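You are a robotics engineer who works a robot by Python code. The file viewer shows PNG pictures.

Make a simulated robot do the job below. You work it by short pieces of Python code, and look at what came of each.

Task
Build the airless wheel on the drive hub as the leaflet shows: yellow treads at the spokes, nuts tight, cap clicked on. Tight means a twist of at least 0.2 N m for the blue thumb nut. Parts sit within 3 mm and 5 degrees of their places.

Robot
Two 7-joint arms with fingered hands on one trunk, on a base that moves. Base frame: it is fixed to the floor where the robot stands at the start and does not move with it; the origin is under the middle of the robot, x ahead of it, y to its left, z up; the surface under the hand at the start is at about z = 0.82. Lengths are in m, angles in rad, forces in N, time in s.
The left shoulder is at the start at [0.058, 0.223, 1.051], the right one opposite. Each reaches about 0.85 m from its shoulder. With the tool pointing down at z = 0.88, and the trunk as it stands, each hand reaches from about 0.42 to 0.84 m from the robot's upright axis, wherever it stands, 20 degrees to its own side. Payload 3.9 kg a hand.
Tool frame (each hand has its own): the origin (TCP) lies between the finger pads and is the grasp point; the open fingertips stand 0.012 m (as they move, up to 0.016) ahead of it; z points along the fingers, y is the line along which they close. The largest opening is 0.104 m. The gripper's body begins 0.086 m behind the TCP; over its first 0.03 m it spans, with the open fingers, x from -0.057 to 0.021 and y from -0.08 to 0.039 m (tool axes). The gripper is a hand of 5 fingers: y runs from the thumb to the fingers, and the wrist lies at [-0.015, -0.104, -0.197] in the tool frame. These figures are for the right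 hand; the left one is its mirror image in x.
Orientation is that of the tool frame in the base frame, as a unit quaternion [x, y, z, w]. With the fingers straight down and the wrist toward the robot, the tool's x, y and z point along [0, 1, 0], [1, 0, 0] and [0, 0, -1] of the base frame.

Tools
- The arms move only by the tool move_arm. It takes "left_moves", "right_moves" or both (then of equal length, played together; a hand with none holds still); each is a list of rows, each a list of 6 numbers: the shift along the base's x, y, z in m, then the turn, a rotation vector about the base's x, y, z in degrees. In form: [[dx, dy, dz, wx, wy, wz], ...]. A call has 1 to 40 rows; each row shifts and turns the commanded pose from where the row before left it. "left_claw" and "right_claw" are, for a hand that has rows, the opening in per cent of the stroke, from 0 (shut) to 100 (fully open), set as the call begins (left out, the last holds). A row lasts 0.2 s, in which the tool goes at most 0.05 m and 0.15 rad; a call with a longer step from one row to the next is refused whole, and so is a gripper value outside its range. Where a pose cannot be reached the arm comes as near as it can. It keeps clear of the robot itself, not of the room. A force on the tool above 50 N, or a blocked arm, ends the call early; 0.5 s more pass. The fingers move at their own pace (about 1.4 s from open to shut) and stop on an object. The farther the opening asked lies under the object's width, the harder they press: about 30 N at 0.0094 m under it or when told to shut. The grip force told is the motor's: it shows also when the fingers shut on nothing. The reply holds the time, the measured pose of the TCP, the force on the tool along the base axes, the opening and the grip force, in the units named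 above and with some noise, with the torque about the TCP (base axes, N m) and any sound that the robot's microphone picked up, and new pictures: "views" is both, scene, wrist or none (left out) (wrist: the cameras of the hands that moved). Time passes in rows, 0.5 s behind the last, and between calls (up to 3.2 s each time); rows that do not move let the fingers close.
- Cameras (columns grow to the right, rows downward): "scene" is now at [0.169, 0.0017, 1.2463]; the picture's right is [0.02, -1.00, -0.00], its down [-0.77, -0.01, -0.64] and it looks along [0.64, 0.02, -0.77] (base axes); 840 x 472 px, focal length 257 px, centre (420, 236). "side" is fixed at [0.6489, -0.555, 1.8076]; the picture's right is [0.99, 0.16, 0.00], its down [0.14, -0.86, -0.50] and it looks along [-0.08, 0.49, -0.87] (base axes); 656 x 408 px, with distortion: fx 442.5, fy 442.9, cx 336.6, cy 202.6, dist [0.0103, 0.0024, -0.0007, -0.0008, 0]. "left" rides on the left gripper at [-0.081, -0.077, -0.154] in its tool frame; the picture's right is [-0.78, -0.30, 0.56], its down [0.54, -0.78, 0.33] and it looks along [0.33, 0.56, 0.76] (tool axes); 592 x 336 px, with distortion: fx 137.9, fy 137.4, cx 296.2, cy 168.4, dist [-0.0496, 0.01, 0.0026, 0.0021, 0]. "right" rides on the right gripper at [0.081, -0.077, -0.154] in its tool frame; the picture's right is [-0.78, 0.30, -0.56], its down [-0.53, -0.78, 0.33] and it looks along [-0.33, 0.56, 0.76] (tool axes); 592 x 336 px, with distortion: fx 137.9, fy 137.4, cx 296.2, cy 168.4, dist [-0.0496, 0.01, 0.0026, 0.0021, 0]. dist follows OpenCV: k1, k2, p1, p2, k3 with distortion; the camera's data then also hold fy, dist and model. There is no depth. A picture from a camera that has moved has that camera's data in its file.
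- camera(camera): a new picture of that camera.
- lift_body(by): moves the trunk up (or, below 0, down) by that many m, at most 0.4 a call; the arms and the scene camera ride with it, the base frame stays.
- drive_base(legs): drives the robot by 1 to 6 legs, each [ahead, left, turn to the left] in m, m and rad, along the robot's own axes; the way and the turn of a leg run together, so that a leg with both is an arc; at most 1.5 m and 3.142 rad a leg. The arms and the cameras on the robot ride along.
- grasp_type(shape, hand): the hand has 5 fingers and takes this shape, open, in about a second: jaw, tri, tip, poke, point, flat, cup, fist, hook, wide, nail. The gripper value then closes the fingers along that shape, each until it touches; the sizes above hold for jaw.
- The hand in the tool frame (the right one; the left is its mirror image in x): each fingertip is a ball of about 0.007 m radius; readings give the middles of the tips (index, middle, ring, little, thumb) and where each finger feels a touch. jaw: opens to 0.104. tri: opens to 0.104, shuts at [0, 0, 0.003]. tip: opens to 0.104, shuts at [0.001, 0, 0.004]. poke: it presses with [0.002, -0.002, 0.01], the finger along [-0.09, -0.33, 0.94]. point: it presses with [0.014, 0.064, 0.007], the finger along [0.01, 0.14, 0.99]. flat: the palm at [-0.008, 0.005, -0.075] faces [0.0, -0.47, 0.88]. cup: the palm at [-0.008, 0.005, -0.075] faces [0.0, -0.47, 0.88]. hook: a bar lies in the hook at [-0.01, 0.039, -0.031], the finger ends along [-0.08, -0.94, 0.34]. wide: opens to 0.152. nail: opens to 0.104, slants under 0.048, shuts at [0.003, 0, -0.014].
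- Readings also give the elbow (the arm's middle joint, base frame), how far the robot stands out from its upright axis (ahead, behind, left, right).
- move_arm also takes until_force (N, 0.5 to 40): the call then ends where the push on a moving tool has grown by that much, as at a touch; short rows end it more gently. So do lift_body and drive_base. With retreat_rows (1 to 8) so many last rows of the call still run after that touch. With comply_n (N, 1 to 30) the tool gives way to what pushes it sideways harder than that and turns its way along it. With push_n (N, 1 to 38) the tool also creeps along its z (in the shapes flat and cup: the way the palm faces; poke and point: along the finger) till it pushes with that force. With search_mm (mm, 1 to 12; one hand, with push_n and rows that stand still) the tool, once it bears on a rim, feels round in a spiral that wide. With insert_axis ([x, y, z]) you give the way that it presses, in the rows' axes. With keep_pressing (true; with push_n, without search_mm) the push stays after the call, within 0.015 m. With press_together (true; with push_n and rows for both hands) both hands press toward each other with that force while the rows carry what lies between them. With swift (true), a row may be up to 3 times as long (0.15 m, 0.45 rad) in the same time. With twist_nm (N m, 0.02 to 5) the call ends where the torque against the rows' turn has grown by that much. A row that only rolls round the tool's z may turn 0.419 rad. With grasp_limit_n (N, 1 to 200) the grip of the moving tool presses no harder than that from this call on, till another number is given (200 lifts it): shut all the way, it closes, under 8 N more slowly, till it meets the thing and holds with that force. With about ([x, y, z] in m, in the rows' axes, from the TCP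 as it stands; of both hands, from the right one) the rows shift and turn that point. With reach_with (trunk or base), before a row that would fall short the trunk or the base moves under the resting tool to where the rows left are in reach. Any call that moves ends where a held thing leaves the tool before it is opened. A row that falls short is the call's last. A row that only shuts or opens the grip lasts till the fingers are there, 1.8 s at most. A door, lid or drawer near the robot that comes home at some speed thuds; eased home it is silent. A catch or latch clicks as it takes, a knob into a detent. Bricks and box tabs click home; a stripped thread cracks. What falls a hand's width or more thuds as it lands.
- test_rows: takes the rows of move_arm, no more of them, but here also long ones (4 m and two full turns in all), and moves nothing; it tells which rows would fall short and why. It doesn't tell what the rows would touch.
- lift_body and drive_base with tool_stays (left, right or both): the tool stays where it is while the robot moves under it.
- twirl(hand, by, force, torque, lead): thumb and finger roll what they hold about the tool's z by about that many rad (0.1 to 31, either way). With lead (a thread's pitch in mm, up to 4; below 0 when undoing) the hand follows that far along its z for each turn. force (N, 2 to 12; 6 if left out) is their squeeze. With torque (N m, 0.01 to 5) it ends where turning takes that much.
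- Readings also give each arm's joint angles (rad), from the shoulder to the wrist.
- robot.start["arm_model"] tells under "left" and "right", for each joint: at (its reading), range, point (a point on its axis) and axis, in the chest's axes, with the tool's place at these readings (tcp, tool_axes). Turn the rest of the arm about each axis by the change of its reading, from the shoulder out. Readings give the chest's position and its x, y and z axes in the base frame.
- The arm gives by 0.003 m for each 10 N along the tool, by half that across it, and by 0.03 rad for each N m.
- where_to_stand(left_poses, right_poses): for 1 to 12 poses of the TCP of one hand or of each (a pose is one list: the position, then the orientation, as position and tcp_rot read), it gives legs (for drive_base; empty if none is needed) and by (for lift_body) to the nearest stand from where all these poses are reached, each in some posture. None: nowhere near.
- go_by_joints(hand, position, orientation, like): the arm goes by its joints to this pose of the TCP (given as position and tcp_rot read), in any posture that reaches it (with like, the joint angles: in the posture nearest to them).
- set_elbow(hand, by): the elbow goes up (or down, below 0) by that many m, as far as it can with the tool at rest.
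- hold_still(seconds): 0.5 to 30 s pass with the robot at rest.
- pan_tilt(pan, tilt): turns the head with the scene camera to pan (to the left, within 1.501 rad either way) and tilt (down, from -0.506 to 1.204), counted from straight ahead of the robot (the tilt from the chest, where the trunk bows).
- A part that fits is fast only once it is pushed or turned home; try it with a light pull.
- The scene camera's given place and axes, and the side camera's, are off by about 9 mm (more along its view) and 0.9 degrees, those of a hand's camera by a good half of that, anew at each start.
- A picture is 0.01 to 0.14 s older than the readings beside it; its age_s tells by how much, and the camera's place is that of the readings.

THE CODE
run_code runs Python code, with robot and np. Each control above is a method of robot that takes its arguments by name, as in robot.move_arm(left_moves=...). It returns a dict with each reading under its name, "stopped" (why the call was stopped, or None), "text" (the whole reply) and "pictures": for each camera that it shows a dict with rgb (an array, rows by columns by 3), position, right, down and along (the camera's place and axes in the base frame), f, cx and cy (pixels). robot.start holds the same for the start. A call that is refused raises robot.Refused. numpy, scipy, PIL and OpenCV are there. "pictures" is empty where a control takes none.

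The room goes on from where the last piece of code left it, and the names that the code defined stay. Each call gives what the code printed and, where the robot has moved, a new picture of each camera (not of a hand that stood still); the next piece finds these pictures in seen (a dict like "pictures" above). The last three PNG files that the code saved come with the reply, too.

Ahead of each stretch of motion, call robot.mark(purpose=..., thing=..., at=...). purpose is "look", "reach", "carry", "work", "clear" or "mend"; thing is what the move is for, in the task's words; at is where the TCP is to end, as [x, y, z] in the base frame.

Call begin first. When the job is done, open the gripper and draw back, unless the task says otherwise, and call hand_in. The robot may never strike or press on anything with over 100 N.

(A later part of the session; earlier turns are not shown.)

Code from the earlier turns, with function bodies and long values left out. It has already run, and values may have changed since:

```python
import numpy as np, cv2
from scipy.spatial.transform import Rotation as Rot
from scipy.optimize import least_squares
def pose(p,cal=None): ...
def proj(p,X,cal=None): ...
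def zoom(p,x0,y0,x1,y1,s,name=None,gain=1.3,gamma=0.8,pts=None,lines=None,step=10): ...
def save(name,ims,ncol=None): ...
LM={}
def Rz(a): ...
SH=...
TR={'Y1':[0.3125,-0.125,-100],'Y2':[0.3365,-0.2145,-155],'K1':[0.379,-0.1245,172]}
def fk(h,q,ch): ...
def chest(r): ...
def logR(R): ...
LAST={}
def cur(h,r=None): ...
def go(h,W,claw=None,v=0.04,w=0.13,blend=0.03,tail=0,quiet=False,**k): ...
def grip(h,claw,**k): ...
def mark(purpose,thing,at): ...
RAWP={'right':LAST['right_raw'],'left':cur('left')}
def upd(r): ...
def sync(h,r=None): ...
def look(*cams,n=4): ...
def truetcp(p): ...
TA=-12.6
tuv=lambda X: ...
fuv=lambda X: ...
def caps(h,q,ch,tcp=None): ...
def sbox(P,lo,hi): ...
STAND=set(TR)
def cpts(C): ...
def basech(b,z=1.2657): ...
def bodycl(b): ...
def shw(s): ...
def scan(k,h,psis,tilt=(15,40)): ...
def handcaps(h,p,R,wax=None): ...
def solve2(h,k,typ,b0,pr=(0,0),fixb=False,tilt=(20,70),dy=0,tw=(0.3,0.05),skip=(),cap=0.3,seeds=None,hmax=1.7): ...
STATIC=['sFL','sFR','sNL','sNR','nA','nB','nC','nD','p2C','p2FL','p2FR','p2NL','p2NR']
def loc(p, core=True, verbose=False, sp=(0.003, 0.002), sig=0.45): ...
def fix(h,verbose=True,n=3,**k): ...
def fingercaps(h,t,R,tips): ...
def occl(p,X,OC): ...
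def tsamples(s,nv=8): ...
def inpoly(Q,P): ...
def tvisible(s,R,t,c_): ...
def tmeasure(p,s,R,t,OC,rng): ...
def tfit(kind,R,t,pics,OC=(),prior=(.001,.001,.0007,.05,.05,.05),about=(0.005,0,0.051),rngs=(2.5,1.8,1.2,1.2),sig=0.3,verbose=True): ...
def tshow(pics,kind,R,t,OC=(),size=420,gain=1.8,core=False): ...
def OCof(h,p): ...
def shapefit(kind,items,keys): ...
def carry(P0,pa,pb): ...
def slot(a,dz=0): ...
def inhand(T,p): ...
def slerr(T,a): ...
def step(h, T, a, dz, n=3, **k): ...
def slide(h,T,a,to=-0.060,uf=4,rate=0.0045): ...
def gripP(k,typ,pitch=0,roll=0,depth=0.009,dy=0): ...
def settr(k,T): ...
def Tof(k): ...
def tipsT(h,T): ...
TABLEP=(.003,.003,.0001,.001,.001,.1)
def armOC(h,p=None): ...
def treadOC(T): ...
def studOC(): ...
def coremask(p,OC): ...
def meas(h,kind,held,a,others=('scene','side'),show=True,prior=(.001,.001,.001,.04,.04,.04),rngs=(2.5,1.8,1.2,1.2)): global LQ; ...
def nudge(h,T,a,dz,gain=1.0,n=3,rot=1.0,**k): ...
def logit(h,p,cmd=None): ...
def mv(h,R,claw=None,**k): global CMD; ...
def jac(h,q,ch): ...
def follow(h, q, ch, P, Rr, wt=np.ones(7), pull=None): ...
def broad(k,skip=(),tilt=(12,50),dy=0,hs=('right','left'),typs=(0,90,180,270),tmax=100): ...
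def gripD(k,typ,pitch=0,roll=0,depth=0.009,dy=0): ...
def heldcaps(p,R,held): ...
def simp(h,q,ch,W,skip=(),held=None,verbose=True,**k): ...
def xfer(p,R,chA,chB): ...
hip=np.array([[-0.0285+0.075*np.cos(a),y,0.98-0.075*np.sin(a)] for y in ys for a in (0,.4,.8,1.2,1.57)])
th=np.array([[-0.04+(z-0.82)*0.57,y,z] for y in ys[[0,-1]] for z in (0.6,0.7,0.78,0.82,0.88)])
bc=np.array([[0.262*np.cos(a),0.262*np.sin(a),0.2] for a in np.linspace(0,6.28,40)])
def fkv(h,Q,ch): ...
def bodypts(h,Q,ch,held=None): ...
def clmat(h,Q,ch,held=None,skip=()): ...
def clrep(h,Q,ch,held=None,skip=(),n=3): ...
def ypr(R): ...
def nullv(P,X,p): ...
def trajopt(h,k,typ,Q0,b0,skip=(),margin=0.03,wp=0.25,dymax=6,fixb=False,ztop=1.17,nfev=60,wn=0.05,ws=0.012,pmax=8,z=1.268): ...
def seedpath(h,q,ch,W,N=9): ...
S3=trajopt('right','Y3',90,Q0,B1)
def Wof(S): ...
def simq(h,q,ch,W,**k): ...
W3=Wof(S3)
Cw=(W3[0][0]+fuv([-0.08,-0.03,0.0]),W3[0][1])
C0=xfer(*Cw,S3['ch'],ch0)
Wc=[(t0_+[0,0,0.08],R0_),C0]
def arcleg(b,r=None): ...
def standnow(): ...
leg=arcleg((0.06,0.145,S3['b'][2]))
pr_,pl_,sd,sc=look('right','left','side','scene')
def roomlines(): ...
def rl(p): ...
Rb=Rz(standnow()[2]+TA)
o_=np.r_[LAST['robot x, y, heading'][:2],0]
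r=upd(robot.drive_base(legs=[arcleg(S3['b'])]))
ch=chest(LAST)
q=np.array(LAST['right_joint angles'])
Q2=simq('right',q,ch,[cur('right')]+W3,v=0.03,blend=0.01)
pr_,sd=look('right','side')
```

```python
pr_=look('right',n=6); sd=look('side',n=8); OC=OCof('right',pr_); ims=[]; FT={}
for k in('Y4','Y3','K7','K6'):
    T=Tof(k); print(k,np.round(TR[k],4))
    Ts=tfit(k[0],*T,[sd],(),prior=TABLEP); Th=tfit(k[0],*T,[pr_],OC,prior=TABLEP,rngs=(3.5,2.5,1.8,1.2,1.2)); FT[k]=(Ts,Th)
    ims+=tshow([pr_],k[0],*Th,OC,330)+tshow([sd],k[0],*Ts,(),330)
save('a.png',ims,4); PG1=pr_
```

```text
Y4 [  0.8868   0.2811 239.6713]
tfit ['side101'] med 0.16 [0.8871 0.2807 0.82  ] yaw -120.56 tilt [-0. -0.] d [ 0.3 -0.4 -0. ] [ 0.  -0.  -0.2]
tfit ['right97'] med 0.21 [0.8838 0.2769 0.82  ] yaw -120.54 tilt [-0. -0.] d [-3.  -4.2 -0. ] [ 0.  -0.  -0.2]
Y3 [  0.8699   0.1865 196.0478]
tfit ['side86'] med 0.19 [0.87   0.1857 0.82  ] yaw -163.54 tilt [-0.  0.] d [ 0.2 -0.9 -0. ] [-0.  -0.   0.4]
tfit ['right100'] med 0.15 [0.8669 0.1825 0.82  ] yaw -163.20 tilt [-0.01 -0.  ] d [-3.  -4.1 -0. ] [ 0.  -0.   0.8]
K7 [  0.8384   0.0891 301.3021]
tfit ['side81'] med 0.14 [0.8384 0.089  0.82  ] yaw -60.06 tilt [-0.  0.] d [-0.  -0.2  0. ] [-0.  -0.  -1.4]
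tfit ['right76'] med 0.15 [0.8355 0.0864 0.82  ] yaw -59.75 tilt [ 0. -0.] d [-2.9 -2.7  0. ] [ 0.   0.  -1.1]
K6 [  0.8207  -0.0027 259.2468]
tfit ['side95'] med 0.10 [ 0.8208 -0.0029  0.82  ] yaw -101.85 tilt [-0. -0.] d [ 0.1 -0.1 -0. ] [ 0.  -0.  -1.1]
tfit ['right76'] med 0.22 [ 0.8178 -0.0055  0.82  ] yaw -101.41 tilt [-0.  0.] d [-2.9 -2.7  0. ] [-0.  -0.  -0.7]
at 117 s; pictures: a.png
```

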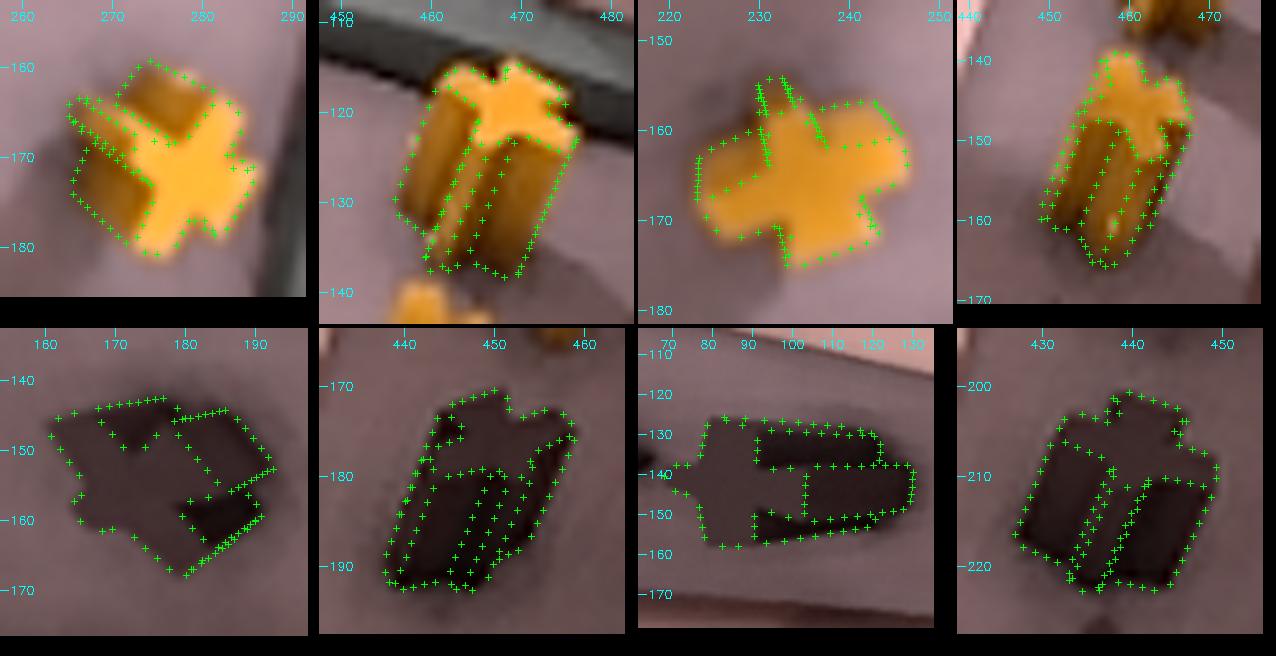

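```python
for k in FT: settr(k,FT[k][0])
OFF=np.array([-0.003,-0.0034,0])
W=[(p+OFF,R) for p,R in W3[4:-1]]
go('right',W,v=0.018,w=0.09,blend=0.008)
chs=lambda: (chest(LAST)[0],chest(LAST)[1]-OFF)
clrep('right',[LAST['right_joint angles']],chs(),None,S3['skip'],4)
pr_=look('right',n=6); OC=OCof('right',pr_)
T=Tof('Y3'); Th=tfit('Y',T[0],T[1]+OFF,[pr_],OC,prior=TABLEP,rngs=(3.5,2.5,1.8,1.2,1.2)); print(tipsT('right',Th))
T=Tof('K7'); Tk=tfit('K',T[0],T[1]+OFF,[pr_],OC,prior=TABLEP,rngs=(3.5,2.5,1.8,1.2,1.2))
save('a.png',tshow([pr_],'Y',*Th,OC,600,core=True)+tshow([pr_],'K',*Tk,OC,600,core=True))
```

```text
t 120.6 stopped: None
  right [0.8609 0.1826 0.8948] (raw-) [ 1.  -0.3  0.7] yaw 112.2 z [ 0.402  0.048 -0.914] F [-0.9, -0.3, 1.1] M [-0.01, 0.02, 0.02] w 0.0525 g 0.0 
    q [1.285, 1.684, -1.93, 1.389, 2.485, -0.504, -1.859] elb [0.6522, -0.0858, 1.2693]
    err mm [-0.2898  0.6664 -0.0774] deg [ 0.05 -0.1   0.04] rows 15
[0.804 0.369 0.896] ypr [112.  -7. -23.] [ 1.28  1.68 -1.93  1.39  2.48 -0.5  -1.86] [(21, 'leaf', 'cam'), (21, 'wall', 'wrist'), (31, 'leaf', 'fore'), (33, 'leaf', 'stalk')]
tfit ['right80'] med 0.23 [0.8663 0.1836 0.82  ] yaw -164.03 tilt [-0. -0.] d [-0.7  1.4 -0. ] [ 0.  -0.  -0.5]
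[[6.9, -32.7, 67.0], [-0.0, 34.1, 76.2]]
tfit ['right63'] med 0.15 [0.8348 0.0866 0.82  ] yaw -59.35 tilt [ 0. -0.] d [-0.5  1.   0. ] [0.  0.  0.7]
at 121 s; pictures: scene, right, side, a.png
```

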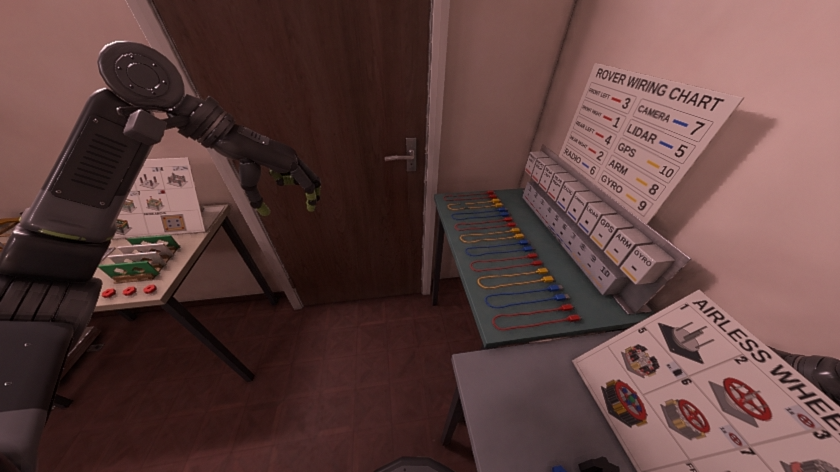

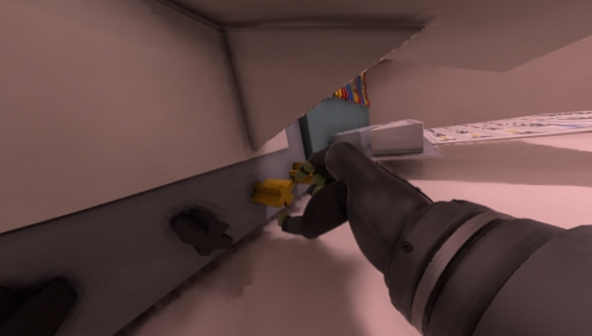

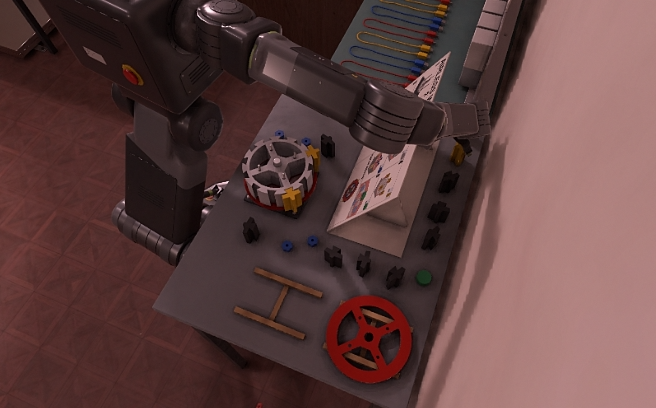

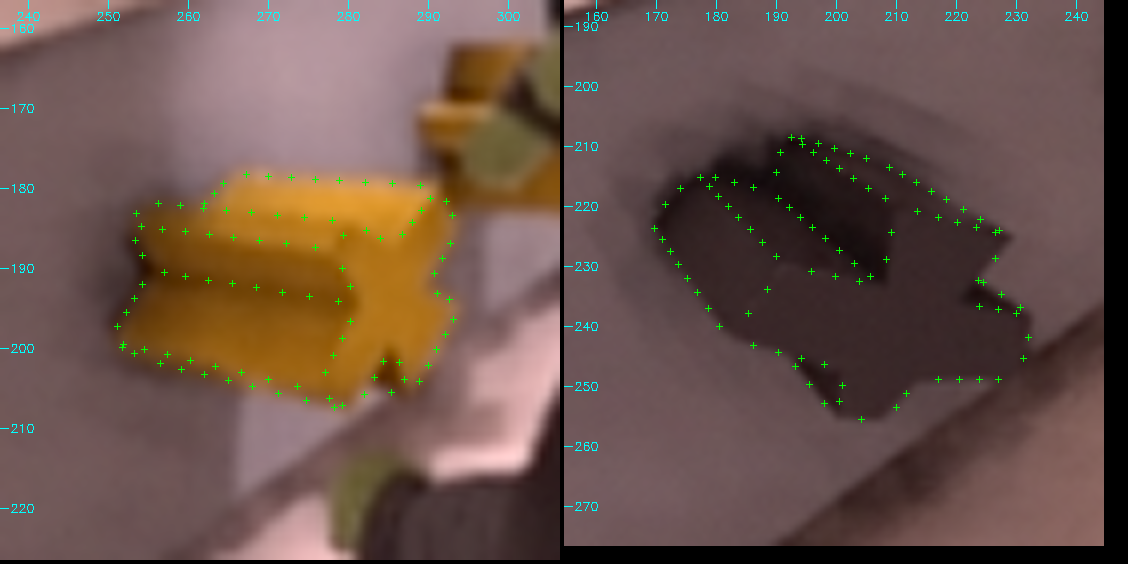

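```python
def gripM(T,kind,typ,pitch=0,roll=0,depth=0.009,dy=0):
    TR['tmp']=None; k=kind+'_'; settr(k,T); out=gripD(k,typ,pitch,roll,depth,dy); TR.pop(k); TR.pop('tmp'); return out
OFF=np.r_[(Th[1]-Tof('Y3')[1])[:2],0]; print(OFF)
q=np.array(LAST['right_joint angles'])
for pt,rl_,dy in((-7,-22,6),(-3,-20,2),(-2,-20,2),(-3,-18,0),(0,-20,0)):
    G=gripM(Th,'Y',90,pt,rl_,dy=dy); Q=simq('right',q,chest(LAST),[cur('right'),G],v=0.008,w=0.04); print(pt,rl_,dy,round(clmat('right',Q,chs(),None,S3['skip'])[0].min(),4)); clrep('right',Q[-1:],chs(),None,S3['skip'],4)
```

```text
[-0.0037 -0.002   0.    ]
-7 -22 6 0.0213
[0.803 0.369 0.874] ypr [112.  -7. -22.] [ 1.28  1.63 -1.99  1.35  2.59 -0.47 -1.93] [(22, 'leaf', 'fore'), (22, 'wall', 'wrist'), (30, 'leaf', 'cam'), (34, 'strut', 'index')]
-3 -20 2 0.0194
[0.803 0.369 0.874] ypr [108.  -3. -20.] [ 1.3   1.63 -2.04  1.32  2.75 -0.48 -1.99] [(19, 'wall', 'wrist'), (24, 'leaf', 'fore'), (29, 'leaf', 'cam'), (30, 'wall', 'flange')]
-2 -20 2 0.0186
[0.803 0.369 0.874] ypr [108.  -2. -20.] [ 1.31  1.63 -2.06  1.31  2.81 -0.49 -2.04] [(19, 'wall', 'wrist'), (24, 'leaf', 'fore'), (29, 'wall', 'flange'), (31, 'leaf', 'cam')]
-3 -18 0 0.0166
[0.803 0.369 0.874] ypr [106.  -3. -18.] [ 1.28  1.63 -2.02  1.31  2.71 -0.5  -1.91] [(17, 'wall', 'wrist'), (26, 'leaf', 'fore'), (26, 'leaf', 'cam'), (28, 'wall', 'flange')]
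0 -20 0 0.0202
[0.804 0.366 0.873] ypr [107.  -1. -21.] [ 1.35  1.64 -2.11  1.32  2.86 -0.48 -2.09] [(20, 'wall', 'wrist'), (22, 'leaf', 'fore'), (27, 'treads', 'thumb'), (29, 'wall', 'flange')]
at 121 s; pictures: none, as the robot has not moved
```

```python
G=gripM(Th,'Y',90,-3,-21,dy=2); HOV=cur('right')
mark('reach','yellow tread',G[0])
go('right',[G],v=0.008,w=0.04)
pr_=look('right',n=4); OC=OCof('right',pr_); T2=tfit('Y',*Th,[pr_],OC,prior=TABLEP); tp_=np.array(tipsT('right',T2)); print(tp_,tp_.mean(0))
m_=tp_.mean(0)
if abs(m_[0]-5)<2 and abs(m_[1])<2.5 and m_[2]<54:
    grip('right',0,grasp_limit_n=8)
    pr_=look('right',n=4); OC=OCof('right',pr_); T2=tfit('Y',*T2,[pr_],OC,prior=(.002,.002,.0003,.02,.02,.1)); print(tipsT('right',T2)); HELD=inhand(T2,pr_)
save('a.png',tshow([pr_],'Y',*T2,OC,700,core=True))
```

```text
t 121.9 stopped: None
  right [0.8591 0.1827 0.8742] (raw-) [ 0.6 -0.1  0.7] yaw 107.9 z [ 0.352  0.061 -0.934] F [0.3, 0.6, 0.0] M [0.04, -0.03, 0.0] w 0.0525 g 0.1 
    q [1.302, 1.646, -2.035, 1.339, 2.745, -0.468, -1.998] elb [0.657, -0.0763, 1.2608]
    err mm [-0.9598  0.0505  0.0175] deg [-0.17  0.26 -0.11] rows 5
tfit ['right85'] med 0.21 [0.866  0.1825 0.82  ] yaw -163.61 tilt [-0.01 -0.  ] d [-0.3 -1.2 -0. ] [-0.  -0.   0.4]
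[[  5.4 -34.7  48.4]
 [  4.   32.8  53.4]] [ 4.7  -0.95 50.9 ]
t 123.2 stopped: None
  right [0.8591 0.1827 0.8742] (raw-) [ 0.6 -0.   0.6] yaw 108.0 z [ 0.352  0.062 -0.934] F [0.2, 0.4, 0.5] M [0.03, 0.02, -0.02] w 0.0395 g 8.0 
    q [1.302, 1.646, -2.035, 1.339, 2.745, -0.466, -1.998] elb [0.657, -0.0763, 1.2608]
  * right_mean force [0.0, 0.13, -0.14]
  * right_touch [[0.0008, 0.0212, 0.0048], None, None, None, [0.0009, -0.023, 0.002]]
    tips [[-0.0002, 0.026, 0.0043], [-0.0092, -0.0036, -0.0524], [-0.0255, -0.0069, -0.0599], [-0.0365, -0.0086, -0.0664], [-0.0001, -0.0282, 0.0035]]
tfit ['right80'] med 0.27 [0.8655 0.183  0.82  ] yaw -163.44 tilt [-0.16 -0.18] d [-0.6  0.3 -0.1] [ 0.2 -0.2  0.2]
[[4.9, -27.5, 48.8], [4.0, 26.6, 52.6]]
at 123 s; pictures: scene, right, side, a.png
```

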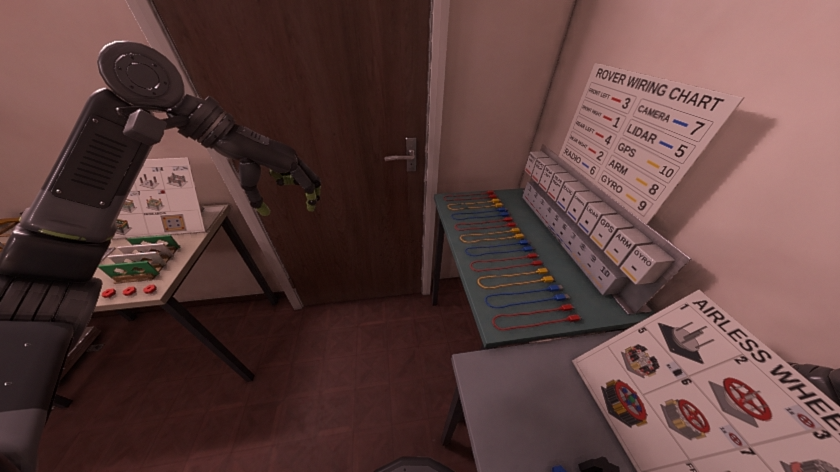

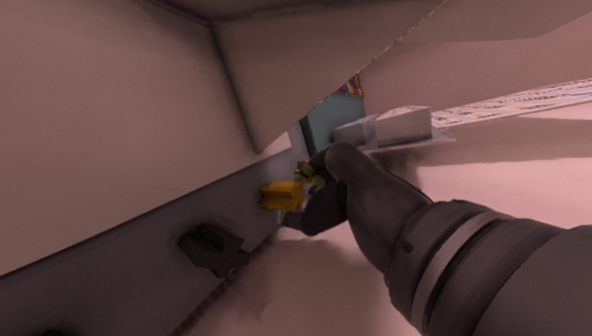

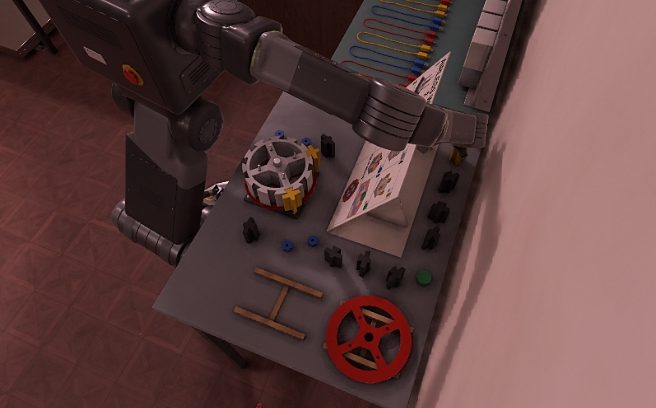

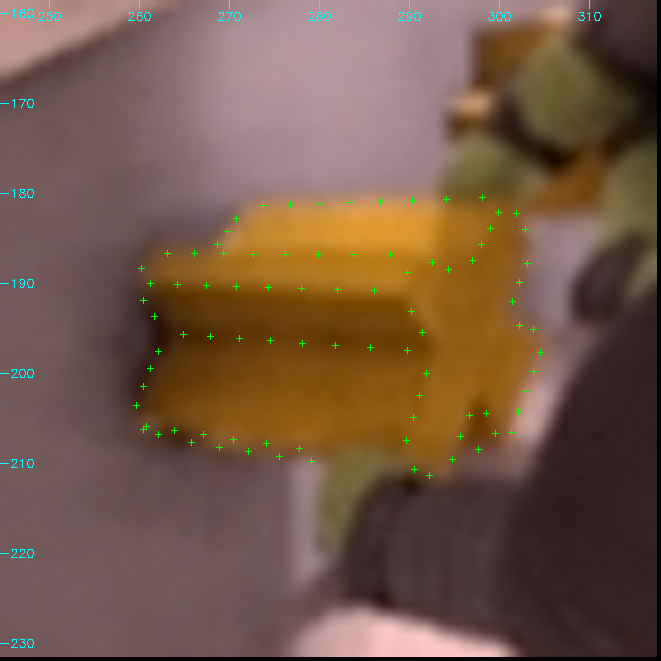

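```python
sc=look('scene'); chn=chest(LAST); CAMC=chn[0].T@(pose(sc)[1]-chn[1]); print(CAMC)
SIDEP=pose(look('side'))[1]
def segd(c,X,OC):
    # True where the sight line c->X is free
    s=np.linspace(0,0.97,60)[:,None,None]; L=c+(X[None]-c)*s; ok=np.ones(len(X),bool)
    for a,b,r_ in OC:
        ab=b-a; t=np.clip((L-a)@ab/max(ab@ab,1e-9),0,1); ok&=(np.linalg.norm(L-a-t[...,None]*ab,axis=2)>r_).all(0)
    return ok
def chestcl(h,q,ch):
    C=caps(h,q,ch)[2:]; X,r_,st=cpts(C); Xc=(X-ch[1])@ch[0]; return round(float((sbox(Xc,[-0.15,-0.14,-0.2],[0.13,0.14,0.25])-r_).min()),3)
def sweep(h,q,b0,b1,held=None,skip=(),n=12):
    x0=np.r_[fuv([b0[0],b0[1],0])[:2],np.radians(b0[2]+TA)]; leg=arcleg(b1,{'robot x, y, heading':x0}); out=[]
    for s in np.linspace(0,1,n):
        th=leg[2]*s; d=Rz(np.degrees(x0[2]+th/2))[:2,:2]@np.array(leg[:2])*s*np.sinc(th/2/np.pi); b=np.r_[tuv(np.r_[x0[:2]+d,0])[:2],b0[2]+np.degrees(th)]
        out.append((clmat(h,np.array([q]),basech(b,1.268),held,skip)[0].min(),bodycl(b).min()))
    return np.min(out,0).round(3)
def hoverpose(held,a,dz):
    Rs,ts=slot(a,dz); R=Rs@held[0].T; return ts-R@held[1],R
def insview(h,q,Cc,held,a,b,ch_from):
    ch=basech(b,1.268); C=xfer(*Cc,ch_from,ch); H=hoverpose(held,a,0.006)
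    Q=simq(h,q,ch,[C,(H[0]+[0,0,0.07],H[1]),H]); OC=[c_[1:] for c_ in caps(h,Q[-1],ch)]
    Rs,ts=slot(a,0.006); X=np.array([ts+Rs@[x,y,z] for x,y in((-0.01,0.01),(-0.01,-0.01),(0.011,0.022),(0.011,-0.022)) for z in(0,0.02)])
    return Q,dict(b=b,q=Q[-1].round(2),err=round(np.linalg.norm(fk(h,Q[-1],ch)[0]-H[0]),4),scene=segd(ch[1]+ch[0]@CAMC,X,OC).sum(),side=segd(SIDEP,X,OC).sum(),chest=min(chestcl(h,q_,ch) for q_ in Q),cl=clmat(h,Q[:-3],ch,held,('Y3','Y4'))[0].min().round(3))
Wx=[(p+OFF,R) for p,R in W3[-2::-1]]; Cw=(W3[0][0]+fuv([-0.07,-0.02,0.02])+OFF,W3[0][1]); Wx.append(Cw)
Q=simq('right',LAST['right_joint angles'],chest(LAST),[cur('right')]+Wx,v=0.025,w=0.1,blend=0.008); clrep('right',Q[::2],chs(),HELD,S3['skip'])
for b in((0,0,12.6),(-0.05,0.05,12.6),(-0.03,0.05,30),(-0.03,0.12,30),(-0.03,0.15,12),(-0.03,0.1,45),(-0.05,0.2,30)):
    print(insview('right',Q[-1],Cw,HELD,122,b,chest(LAST))[1],sweep('right',Q[-1],standnow(),b,HELD))
```

```text
[0.1109 0.0029 0.2072]
[0.802 0.369 0.874] ypr [108.  -3. -21.] [ 1.3   1.64 -2.04  1.34  2.75 -0.46 -2.  ] [(21, 'leaf', 'fore'), (23, 'wall', 'wrist'), (28, 'leaf', 'cam')]
[0.802 0.371 0.894] ypr [113.  -7. -23.] [ 1.29  1.68 -1.93  1.39  2.47 -0.5  -1.85] [(21, 'leaf', 'cam'), (22, 'wall', 'wrist'), (30, 'leaf', 'fore')]
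[0.797 0.387 0.898] ypr [122. -12. -24.] [ 1.28  1.63 -1.87  1.38  2.3  -0.58 -1.84] [(23, 'wall', 'wrist'), (26, 'leaf', 'cam'), (31, 'strut', 'index')]
[0.792 0.403 0.902] ypr [132. -18. -24.] [ 1.3   1.58 -1.83  1.37  2.13 -0.68 -1.85] [(27, 'wall', 'wrist'), (27, 'strut', 'palm1'), (28, 'strut', 'index')]
[0.797 0.406 0.916] ypr [141. -25. -19.] [ 1.34  1.54 -1.79  1.35  1.93 -0.86 -1.8 ] [(27, 'wall', 'wrist'), (27, 'leaf', 'cam'), (30, 'treads', 'held')]
[0.801 0.42  0.962] ypr [144. -30. -13.] [ 1.44  1.49 -1.71  1.32  1.76 -1.11 -1.67] [(26, 'wall', 'held'), (29, 'wall', 'wrist'), (29, 'wall', 'thumb2')]
[0.805 0.431 1.009] ypr [140. -31. -12.] [ 1.53  1.46 -1.65  1.29  1.7  -1.28 -1.55] [(23, 'wall', 'held'), (26, 'wall', 'thumb2'), (26, 'leaf', 'palm1')]
[0.805 0.446 1.056] ypr [137. -29. -14.] [ 1.61  1.44 -1.6   1.27  1.67 -1.37 -1.5 ] [(24, 'wall', 'held'), (24, 'leaf', 'index'), (27, 'wall', 'thumb2')]
[0.803 0.459 1.102] ypr [135. -28. -15.] [ 1.69  1.41 -1.55  1.24  1.66 -1.47 -1.48] [(27, 'wall', 'held'), (28, 'wall', 'wrist'), (29, 'wall', 'thumb2')]
[0.795 0.468 1.15 ] ypr [136. -26. -16.] [ 1.78  1.37 -1.5   1.2   1.66 -1.59 -1.48] [(30, 'wall', 'wrist'), (35, 'wall', 'held'), (36, 'wall', 'thumb2')]
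[0.763 0.462 1.178] ypr [137. -26. -15.] [ 1.83  1.39 -1.47  1.32  1.67 -1.66 -1.39] [(57, 'wall', 'wrist'), (62, 'leaf', 'held'), (67, 'wall', 'held')]
[0.728 0.452 1.188] ypr [137. -26. -15.] [ 1.85  1.43 -1.45  1.48  1.68 -1.69 -1.26] [(47, 'leaf', 'held'), (74, 'leaf', 'index2'), (92, 'wall', 'wrist')]
{'b': (0, 0, 12.6), 'q': array([ 1.5 , -0.04, -1.79,  1.84,  0.79, -1.55,  1.26]), 'err': np.float64(0.0), 'scene': np.int64(0), 'side': np.int64(8), 'chest': 0.101, 'cl': np.float64(0.046)} [0.043 0.035]
{'b': (-0.05, 0.05, 12.6), 'q': array([ 1.48,  0.17, -1.77,  1.91,  0.74, -1.48,  1.14]), 'err': np.float64(0.0), 'scene': np.int64(0), 'side': np.int64(8), 'chest': 0.133, 'cl': np.float64(0.047)} [0.043 0.035]
{'b': (-0.03, 0.05, 30), 'q': array([ 1.47,  0.43, -1.78,  2.16,  0.73, -1.67,  1.37]), 'err': np.float64(0.0), 'scene': np.int64(0), 'side': np.int64(8), 'chest': 0.12, 'cl': np.float64(0.047)} [0.041 0.035]
{'b': (-0.03, 0.12, 30), 'q': array([ 1.44,  0.63, -1.8 ,  2.37,  0.65, -1.69,  1.36]), 'err': np.float64(0.0), 'scene': np.int64(0), 'side': np.int64(8), 'chest': 0.085, 'cl': np.float64(0.046)} [0.039 0.035]
{'b': (-0.03, 0.15, 12), 'q': array([ 1.45,  0.45, -1.79,  2.24,  0.65, -1.53,  1.15]), 'err': np.float64(0.0), 'scene': np.int64(0), 'side': np.int64(8), 'chest': 0.096, 'cl': np.float64(0.047)} [0.041 0.035]
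{'b': (-0.03, 0.1, 45), 'q': array([ 1.42,  0.81, -1.83,  2.5 ,  0.65, -1.81,  1.53]), 'err': np.float64(0.0), 'scene': np.int64(1), 'side': np.int64(0), 'chest': 0.064, 'cl': np.float64(0.046)} [0.038 0.035]
{'b': (-0.05, 0.2, 30), 'q': array([ 1.41,  0.97, -1.82,  2.51,  0.54, -1.59,  1.22]), 'err': np.float64(0.0054), 'scene': np.int64(2), 'side': np.int64(8), 'chest': 0.076, 'cl': np.float64(0.042)} [0.038 0.035]
at 123 s; pictures: none, as the robot has not moved
```

```python
SI=(-0.04,0.04,25); H=hoverpose(HELD,122,0.007)
mark('carry','yellow tread',H[0])
r=go('right',Wx,v=0.025,w=0.1,blend=0.008); STAND.discard('Y3'); print(r['right_touch'])
if r['stopped'] is None and r['right_gripper_width']>0.03:
    r=upd(robot.drive_base(legs=[arcleg(SI)])); print(r['stopped'],r['t'],standnow(),r['right_gripper_width'])
    p=fix('right'); print(cur('right')[0]-RAWP['right'][0]); OC=OCof('right',p); t,R=truetcp(p)
    T=tfit('Y',R@HELD[0],t+R@HELD[1],[p],OC,prior=(.001,.001,.001,.04,.04,.04)); print(tipsT('right',T)); save('a.png',tshow([p],'Y',*T,OC,600,core=True))
```

```text
t 128.1 stopped: None
  right [0.798  0.28   1.1909] (raw-) [0.9 1.2 1. ] yaw 137.1 z [ 0.487 -0.083 -0.869] F [-0.6, 0.2, -0.1] M [-0.03, -0.02, 0.01] w 0.0389 g 7.7 
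    q [1.826, 1.445, -1.398, 1.513, 1.679, -1.703, -1.241] elb [0.6772, -0.0117, 1.2871]
  * right_touch [[0.0011, 0.0212, 0.0038], None, None, None, [0.0012, -0.0215, 0.0023]]
    err mm [0.2084 0.2686 0.8196] deg [ 0.25 -0.07  0.13] rows 23
[[0.0011, 0.0212, 0.0038], None, None, None, [0.0012, -0.0215, 0.0023]]
None 131.2 [-0.0371  0.0336 25.377 ] 0.0389
loc right ['nD', 'p2C'] edges 275 med 0.30 [ 0.6  0.2  1.   2.5  0.6 -0.5]
[0.0005 0.0005 0.0007]
tfit ['right81'] med 0.29 [ 0.4691 -0.4299  1.142 ] yaw 169.44 tilt [ 6.84 19.67] d [ 0.6  0.1 -0.1] [ 1.2 -0.9  1.3]
[[5.0, -27.2, 48.2], [4.9, 26.7, 53.1]]
at 131 s; pictures: scene, right, left, side, a.png
```

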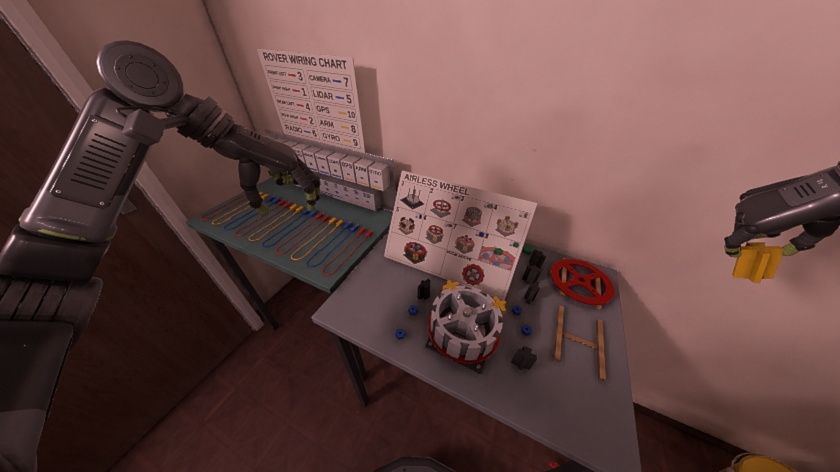

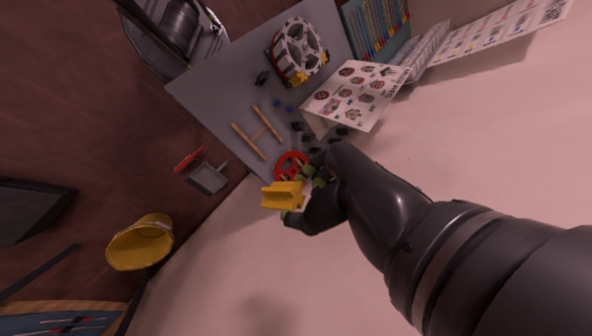

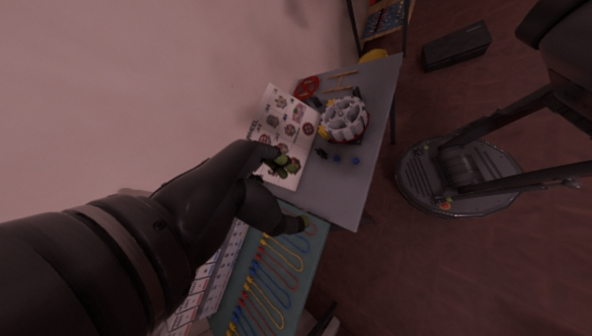

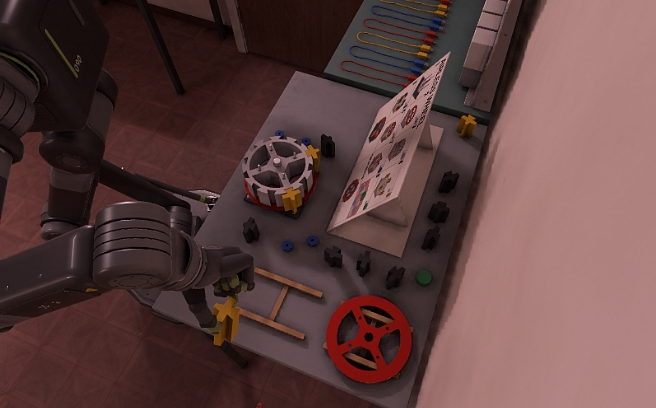

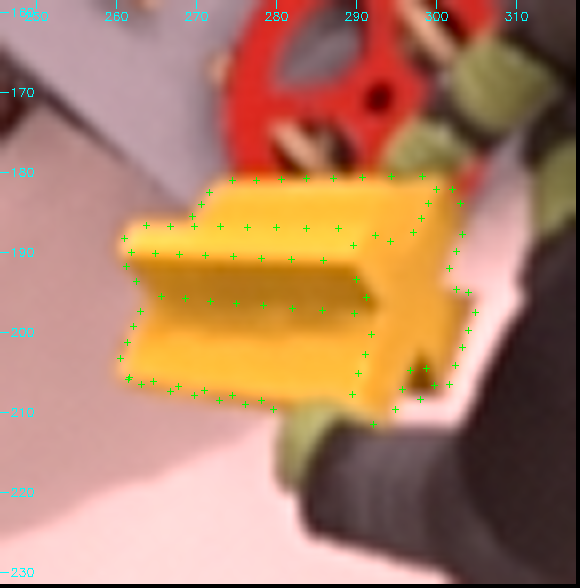

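```python
def tfit2(kind,R,t,pics,OC=(),prior=(.001,.001,.001,.04,.04,.04),about=(0.005,0,0.051),rngs=(2.5,1.8,1.2,1.2),sig=0.3,nu=0.003):
    # as tfit, but every picture after the first may be shifted (its camera's place is not exact)
    s=SH[kind]; X=tsamples(s)[0]; n=len(pics); x=np.zeros(6+3*(n-1)); c0=R@np.array(about)+t; pr=np.r_[prior,np.full(3*(n-1),nu)]
    def un(x,i=0): D=Rot.from_rotvec(x[3:6]).as_matrix(); return D@R,c0+x[:3]+D@(t-c0)+(x[3+3*i:6+3*i] if i else 0)
    for rng in rngs:
        M=[tmeasure(p,s,*un(x,i),OC,rng) for i,p in enumerate(pics)]
        def f(x):
            r=[]
            for i,(p,(u,nn,ok,w)) in enumerate(zip(pics,M)):
                R2,t2=un(x,i); r.append(np.sum((proj(p,X[ok]@R2.T+t2)-u[ok])*nn[ok],1)*w[ok]/sig)
            r=np.concatenate(r); fs=max(0.8,rng/1.5)
            return np.r_[np.sign(r)*fs*np.sqrt(np.log1p((r/fs)**2))*0.6,x/pr]
        o=least_squares(f,x,x_scale=[1e-3]*3+[.02]*3+[1e-3]*(3*n-3)); x=o.x
    print('tfit2',[p['cam']+str(m[2].sum()) for p,m in zip(pics,M)],'med %.2f'%np.median(np.abs(o.fun[:-len(x)])),'d',(x[:3]*1000).round(1),np.degrees(x[3:6]).round(1),'shift',(x[6:]*1000).round(1))
    return [un(x,i) for i in range(n)]
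sc,sd=look('scene','side'); loc(sc,coremask(sc,studOC()),True); OC2=OC+armOC('right')
Ts=tfit2('Y',*T,[p,sc,sd],OC2,rngs=(3.5,2.5,1.8,1.2,1.2)); print(tipsT('right',Ts[0]))
save('a.png',sum([tshow([q_],'Y',*T_,OC2,450,core=True) for q_,T_ in zip([p,sc,sd],Ts)],[]))
H1=inhand(Ts[0],p); print(np.degrees(logR(H1[0]@HELD[0].T)),(H1[1]-HELD[1])*1000)
```

```text
loc scene ['sNR', 'nA', 'nB', 'nC', 'nD', 'p2C', 'p2NR'] edges 246 med 0.24 [ 0.6 -0.5 -0.1  0.3 -0.3 -1. ]
tfit2 ['right82', 'scene88', 'side73'] med 0.33 d [ 0.7  0.2 -0.4] [-1.   0.9 -1.3] shift [ 0.9 -2.1 -1.1 -2.   0.4 -0.6]
[[6.1, -26.9, 48.9], [5.1, 27.2, 52.8]]
[-0.1766  0.0965  0.059 ] [-0.969   0.7455  0.5237]
at 131 s; pictures: a.png
```

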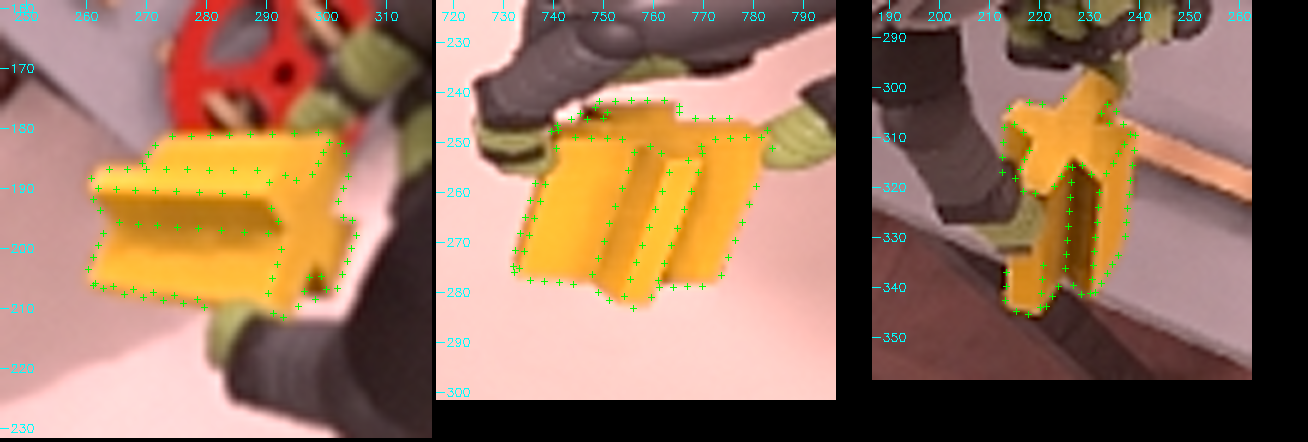

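```python
HELD=(H1[0],(H1[1]+HELD[1])/2); H=hoverpose(HELD,122,0.006); W=[(H[0]+[0,-0.01,0.06],H[1]),H]
Q=simq('right',LAST['right_joint angles'],chest(LAST),[cur('right')]+W,v=0.045,w=0.14,blend=0.025); clrep('right',Q[::3],chest(LAST),HELD)
mark('carry','yellow tread',H[0]); go('right',W,v=0.045,w=0.14,blend=0.025)
T,p=meas('right','Y',HELD,122,others=('side',))
```

```text
[ 0.547 -0.296  1.192] ypr [ 82. -25. -15.] [ 1.82  1.43 -1.4   1.49  1.68 -1.7  -1.25] [(281, 'wall', 'curl'), (289, 'wall', 'palm2'), (296, 'wall', 'held')]
[ 0.508 -0.21   1.165] ypr [ 72. -22. -18.] [ 1.77  1.45 -1.43  1.83  1.65 -1.51 -0.79] [(276, 'leaf', 'index'), (278, 'leaf', 'index2'), (281, 'leaf', 'curl')]
[ 0.455 -0.091  1.128] ypr [ 60. -16. -20.] [ 1.72  1.31 -1.49  2.15  1.43 -1.36 -0.12] [(170, 'wheel', 'held'), (194, 'wheel', 'index2'), (203, 'treads', 'held')]
[0.402 0.027 1.091] ypr [ 48. -10. -21.] [ 1.65  0.94 -1.56  2.28  1.1  -1.44  0.6 ] [(85, 'wheel', 'held'), (124, 'wheel', 'index2'), (149, 'wheel', 'thumb2')]
[0.349 0.145 1.055] ypr [ 36.  -5. -21.] [ 1.56  0.46 -1.62  2.15  0.88 -1.66  1.13] [(39, 'wheel', 'held'), (91, 'wheel', 'index2'), (97, 'wheel', 'thumb2')]
[0.336 0.18  0.987] ypr [ 34.  -3. -21.] [ 1.44  0.32 -1.74  2.03  0.71 -1.63  1.26] [(-10, 'wheel', 'held'), (43, 'wheel', 'index2'), (46, 'wheel', 'thumb2')]
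t 135.2 stopped: None
  right [0.3632 0.1042 0.985 ] (raw-) [ 0.5 -1.1  1.4] yaw 33.8 z [ 0.149 -0.325 -0.934] F [-0.4, -0.2, -0.8] M [-0.03, 0.02, 0.0] w 0.0389 g 7.9 
    q [1.436, 0.326, -1.726, 2.061, 0.717, -1.656, 1.267] elb [0.3541, -0.188, 1.2218]
  * right_touch [[0.0001, 0.0218, 0.0039], None, None, None, [0.0009, -0.0238, 0.002]]
    err mm [-3.5727  1.3326 -1.6549] deg [-0.09  0.07  0.09] rows 15
loc right ['sNL', 'nA', 'nB', 'p2C'] edges 88 med 0.19 [ 1.3  0.2 -0.1  1.7  0.3  0.2]
 kept  rad 1.97 tan 1.60 z 5.5 | tilt-rad-axis 0.1 tilt-tan-axis 0.0 yaw 0.2
 hand  rad 2.31 tan 1.10 z 5.5 | tilt-rad-axis -0.5 tilt-tan-axis -0.5 yaw -0.7
 all   rad 3.03 tan 1.57 z 5.8 | tilt-rad-axis -0.1 tilt-tan-axis -1.0 yaw -0.8
   side rad 3.36 tan 1.48 z 5.8 | ti 76
   right rad 2.94 tan 1.58 z 5.8 | ti
at 135 s; pictures: scene, right, side, a.png
```

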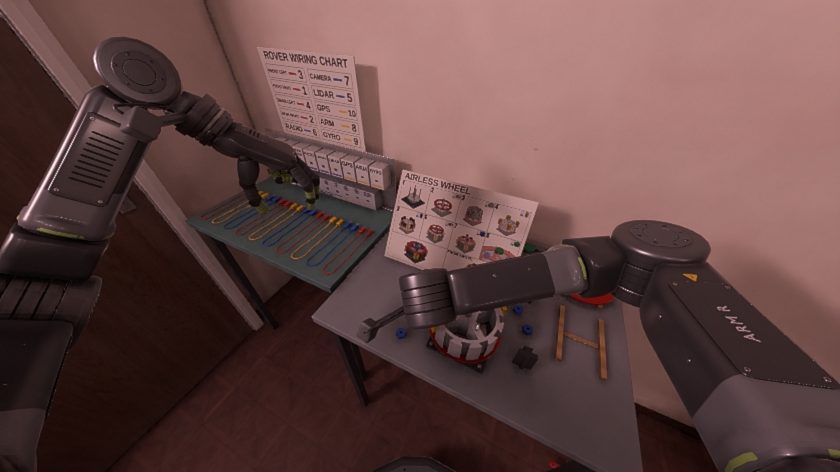

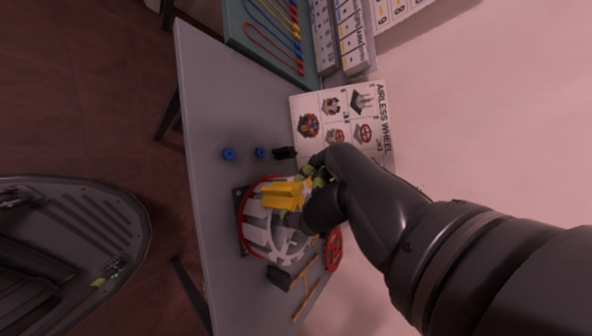

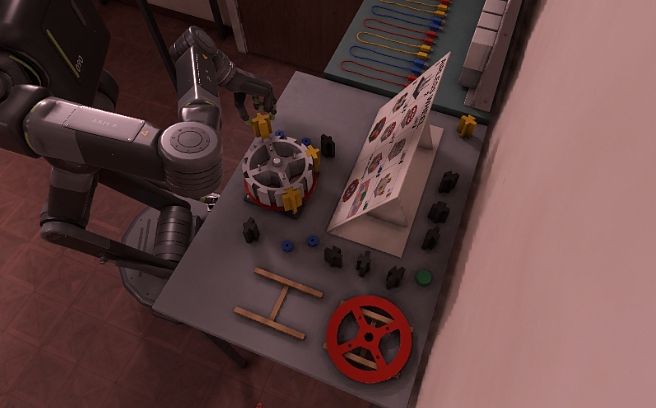

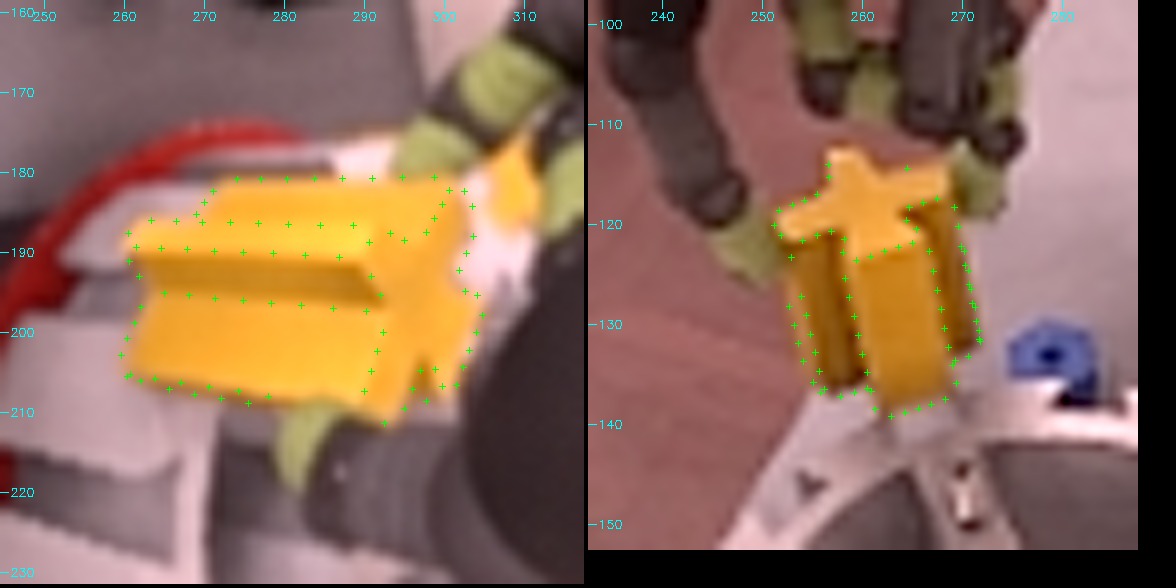

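```python
def shiftT(T,a,dr=0,dt=0,dz=0): return T[0],T[1]+slot(a)[0]@np.array([dr,dt,dz])/1000
nudge('right',shiftT(T,122,-0.2),122,0.0015,gain=0.95,rot=0); HELD2=inhand(T,p)
T,p=meas('right','Y',HELD,122,others=('side',))
```

```text
t 136.1 stopped: None
  right [0.3672 0.1018 0.9813] (raw-) [-0.8 -0.9  1.3] yaw 33.8 z [ 0.148 -0.326 -0.934] F [0.8, -0.6, -0.1] M [0.03, 0.01, -0.01] w 0.0389 g 8.7 
    q [1.429, 0.333, -1.731, 2.051, 0.707, -1.642, 1.258] elb [0.3543, -0.1895, 1.2189]
  * right_touch [[0.0015, 0.0225, 0.0034], None, None, None, [0.0016, -0.0232, 0.0025]]
loc right ['sNL', 'nA', 'nB'] edges 90 med 0.19 [ 2.1 -0.1 -0.3  0.8 -0.5  0.7]
 kept  rad -1.48 tan -1.00 z 0.8 | tilt-rad-axis 0.1 tilt-tan-axis 0.0 yaw 0.1
 hand  rad -1.41 tan -1.62 z 0.5 | tilt-rad-axis -0.5 tilt-tan-axis -0.2 yaw -0.8
 all   rad -0.98 tan -1.11 z 0.9 | tilt-rad-axis -0.3 tilt-tan-axis -0.1 yaw -1.3
   side rad -0.36 tan -1.03 z 0.9 |  76
   right rad -1.05 tan -1.19 z 0.9 |
at 136 s; pictures: scene, right, side, a.png
```

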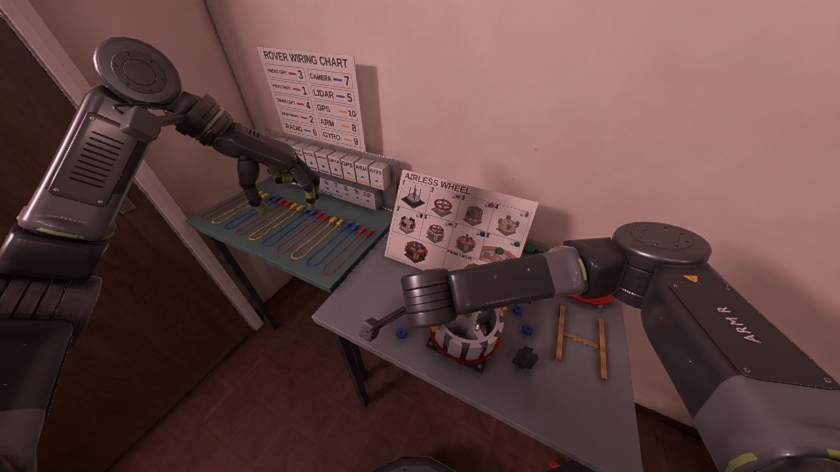

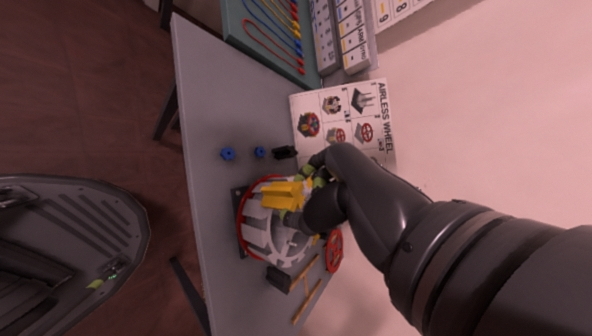

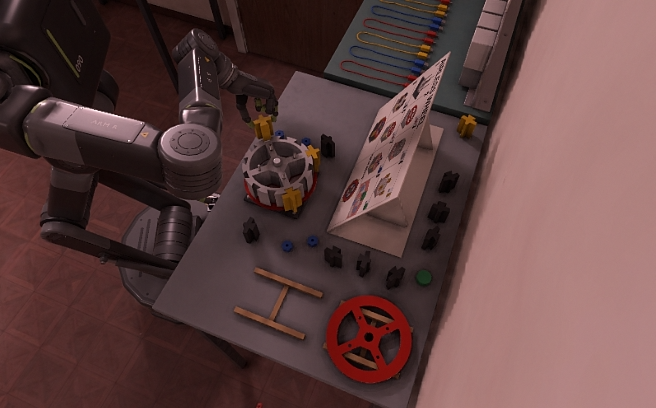

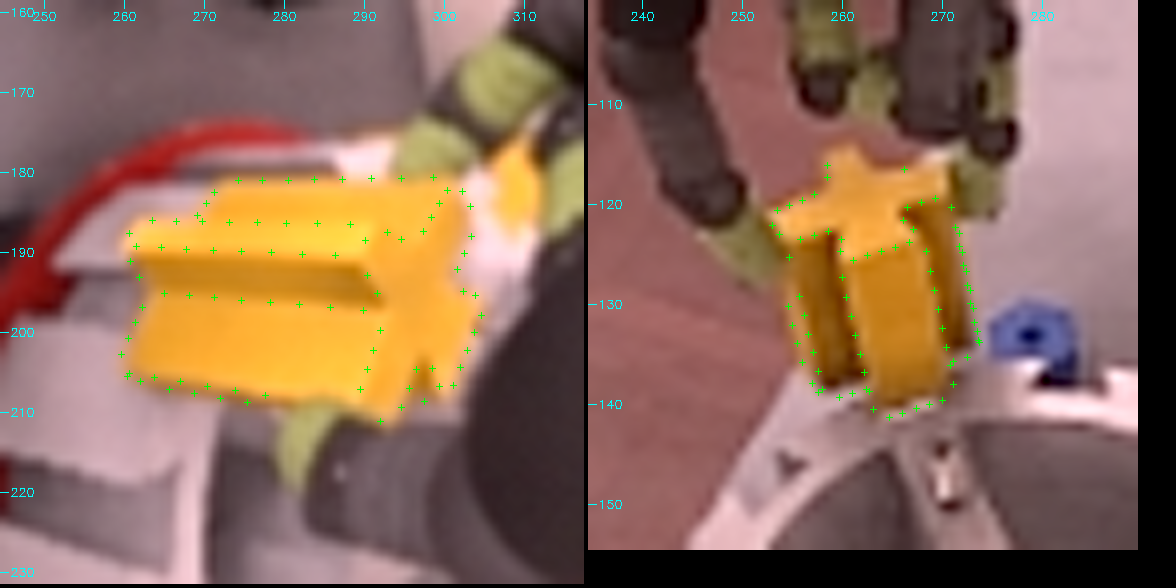

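```python
def easein(h,a,dr,dt,n=7,uf=2):
    d=slot(a)[0]@[dr/1000,dt/1000,0]
    return mv(h,[np.r_[d,0,0,0]]+[[0,0,-0.001,0,0,0]]*n,until_force=uf)
mark('work','yellow tread',H[0]-[0,0,0.06])
easein('right',122,0.8,0.9)
T,p=meas('right','Y',HELD,122,others=('side',))
```

```text
t 138.2 stopped: None
  right [0.3668 0.1015 0.9742] (raw-) [ 0.1 -0.6  0.6] yaw 33.8 z [ 0.149 -0.325 -0.934] F [0.5, -0.2, -0.7] M [-0.04, 0.04, -0.01] w 0.0389 g 8.1 
    q [1.417, 0.333, -1.742, 2.049, 0.691, -1.639, 1.265] elb [0.3535, -0.188, 1.2127]
  * right_touch [[0.0004, 0.0218, 0.0037], None, None, None, [0.0018, -0.0223, 0.0024]]
loc right ['sNL', 'nA', 'nB', 'p2C'] edges 86 med 0.22 [ 1.3 -0.7  0.2  1.1 -0.5 -0.4]
 kept  rad -0.99 tan 0.09 z -5.4 | tilt-rad-axis 0.1 tilt-tan-axis 0.0 yaw 0.1
 hand  rad -1.64 tan -1.16 z -5.6 | tilt-rad-axis -0.8 tilt-tan-axis 0.5 yaw 0.7
 all   rad -0.29 tan -0.20 z -5.2 | tilt-rad-axis -0.2 tilt-tan-axis -0.7 yaw -0.0
   side rad 0.08 tan -0.17 z -5.3 |  75
   right rad -0.61 tan -0.35 z -5.3 |
at 138 s; pictures: scene, right, side, a.png
```

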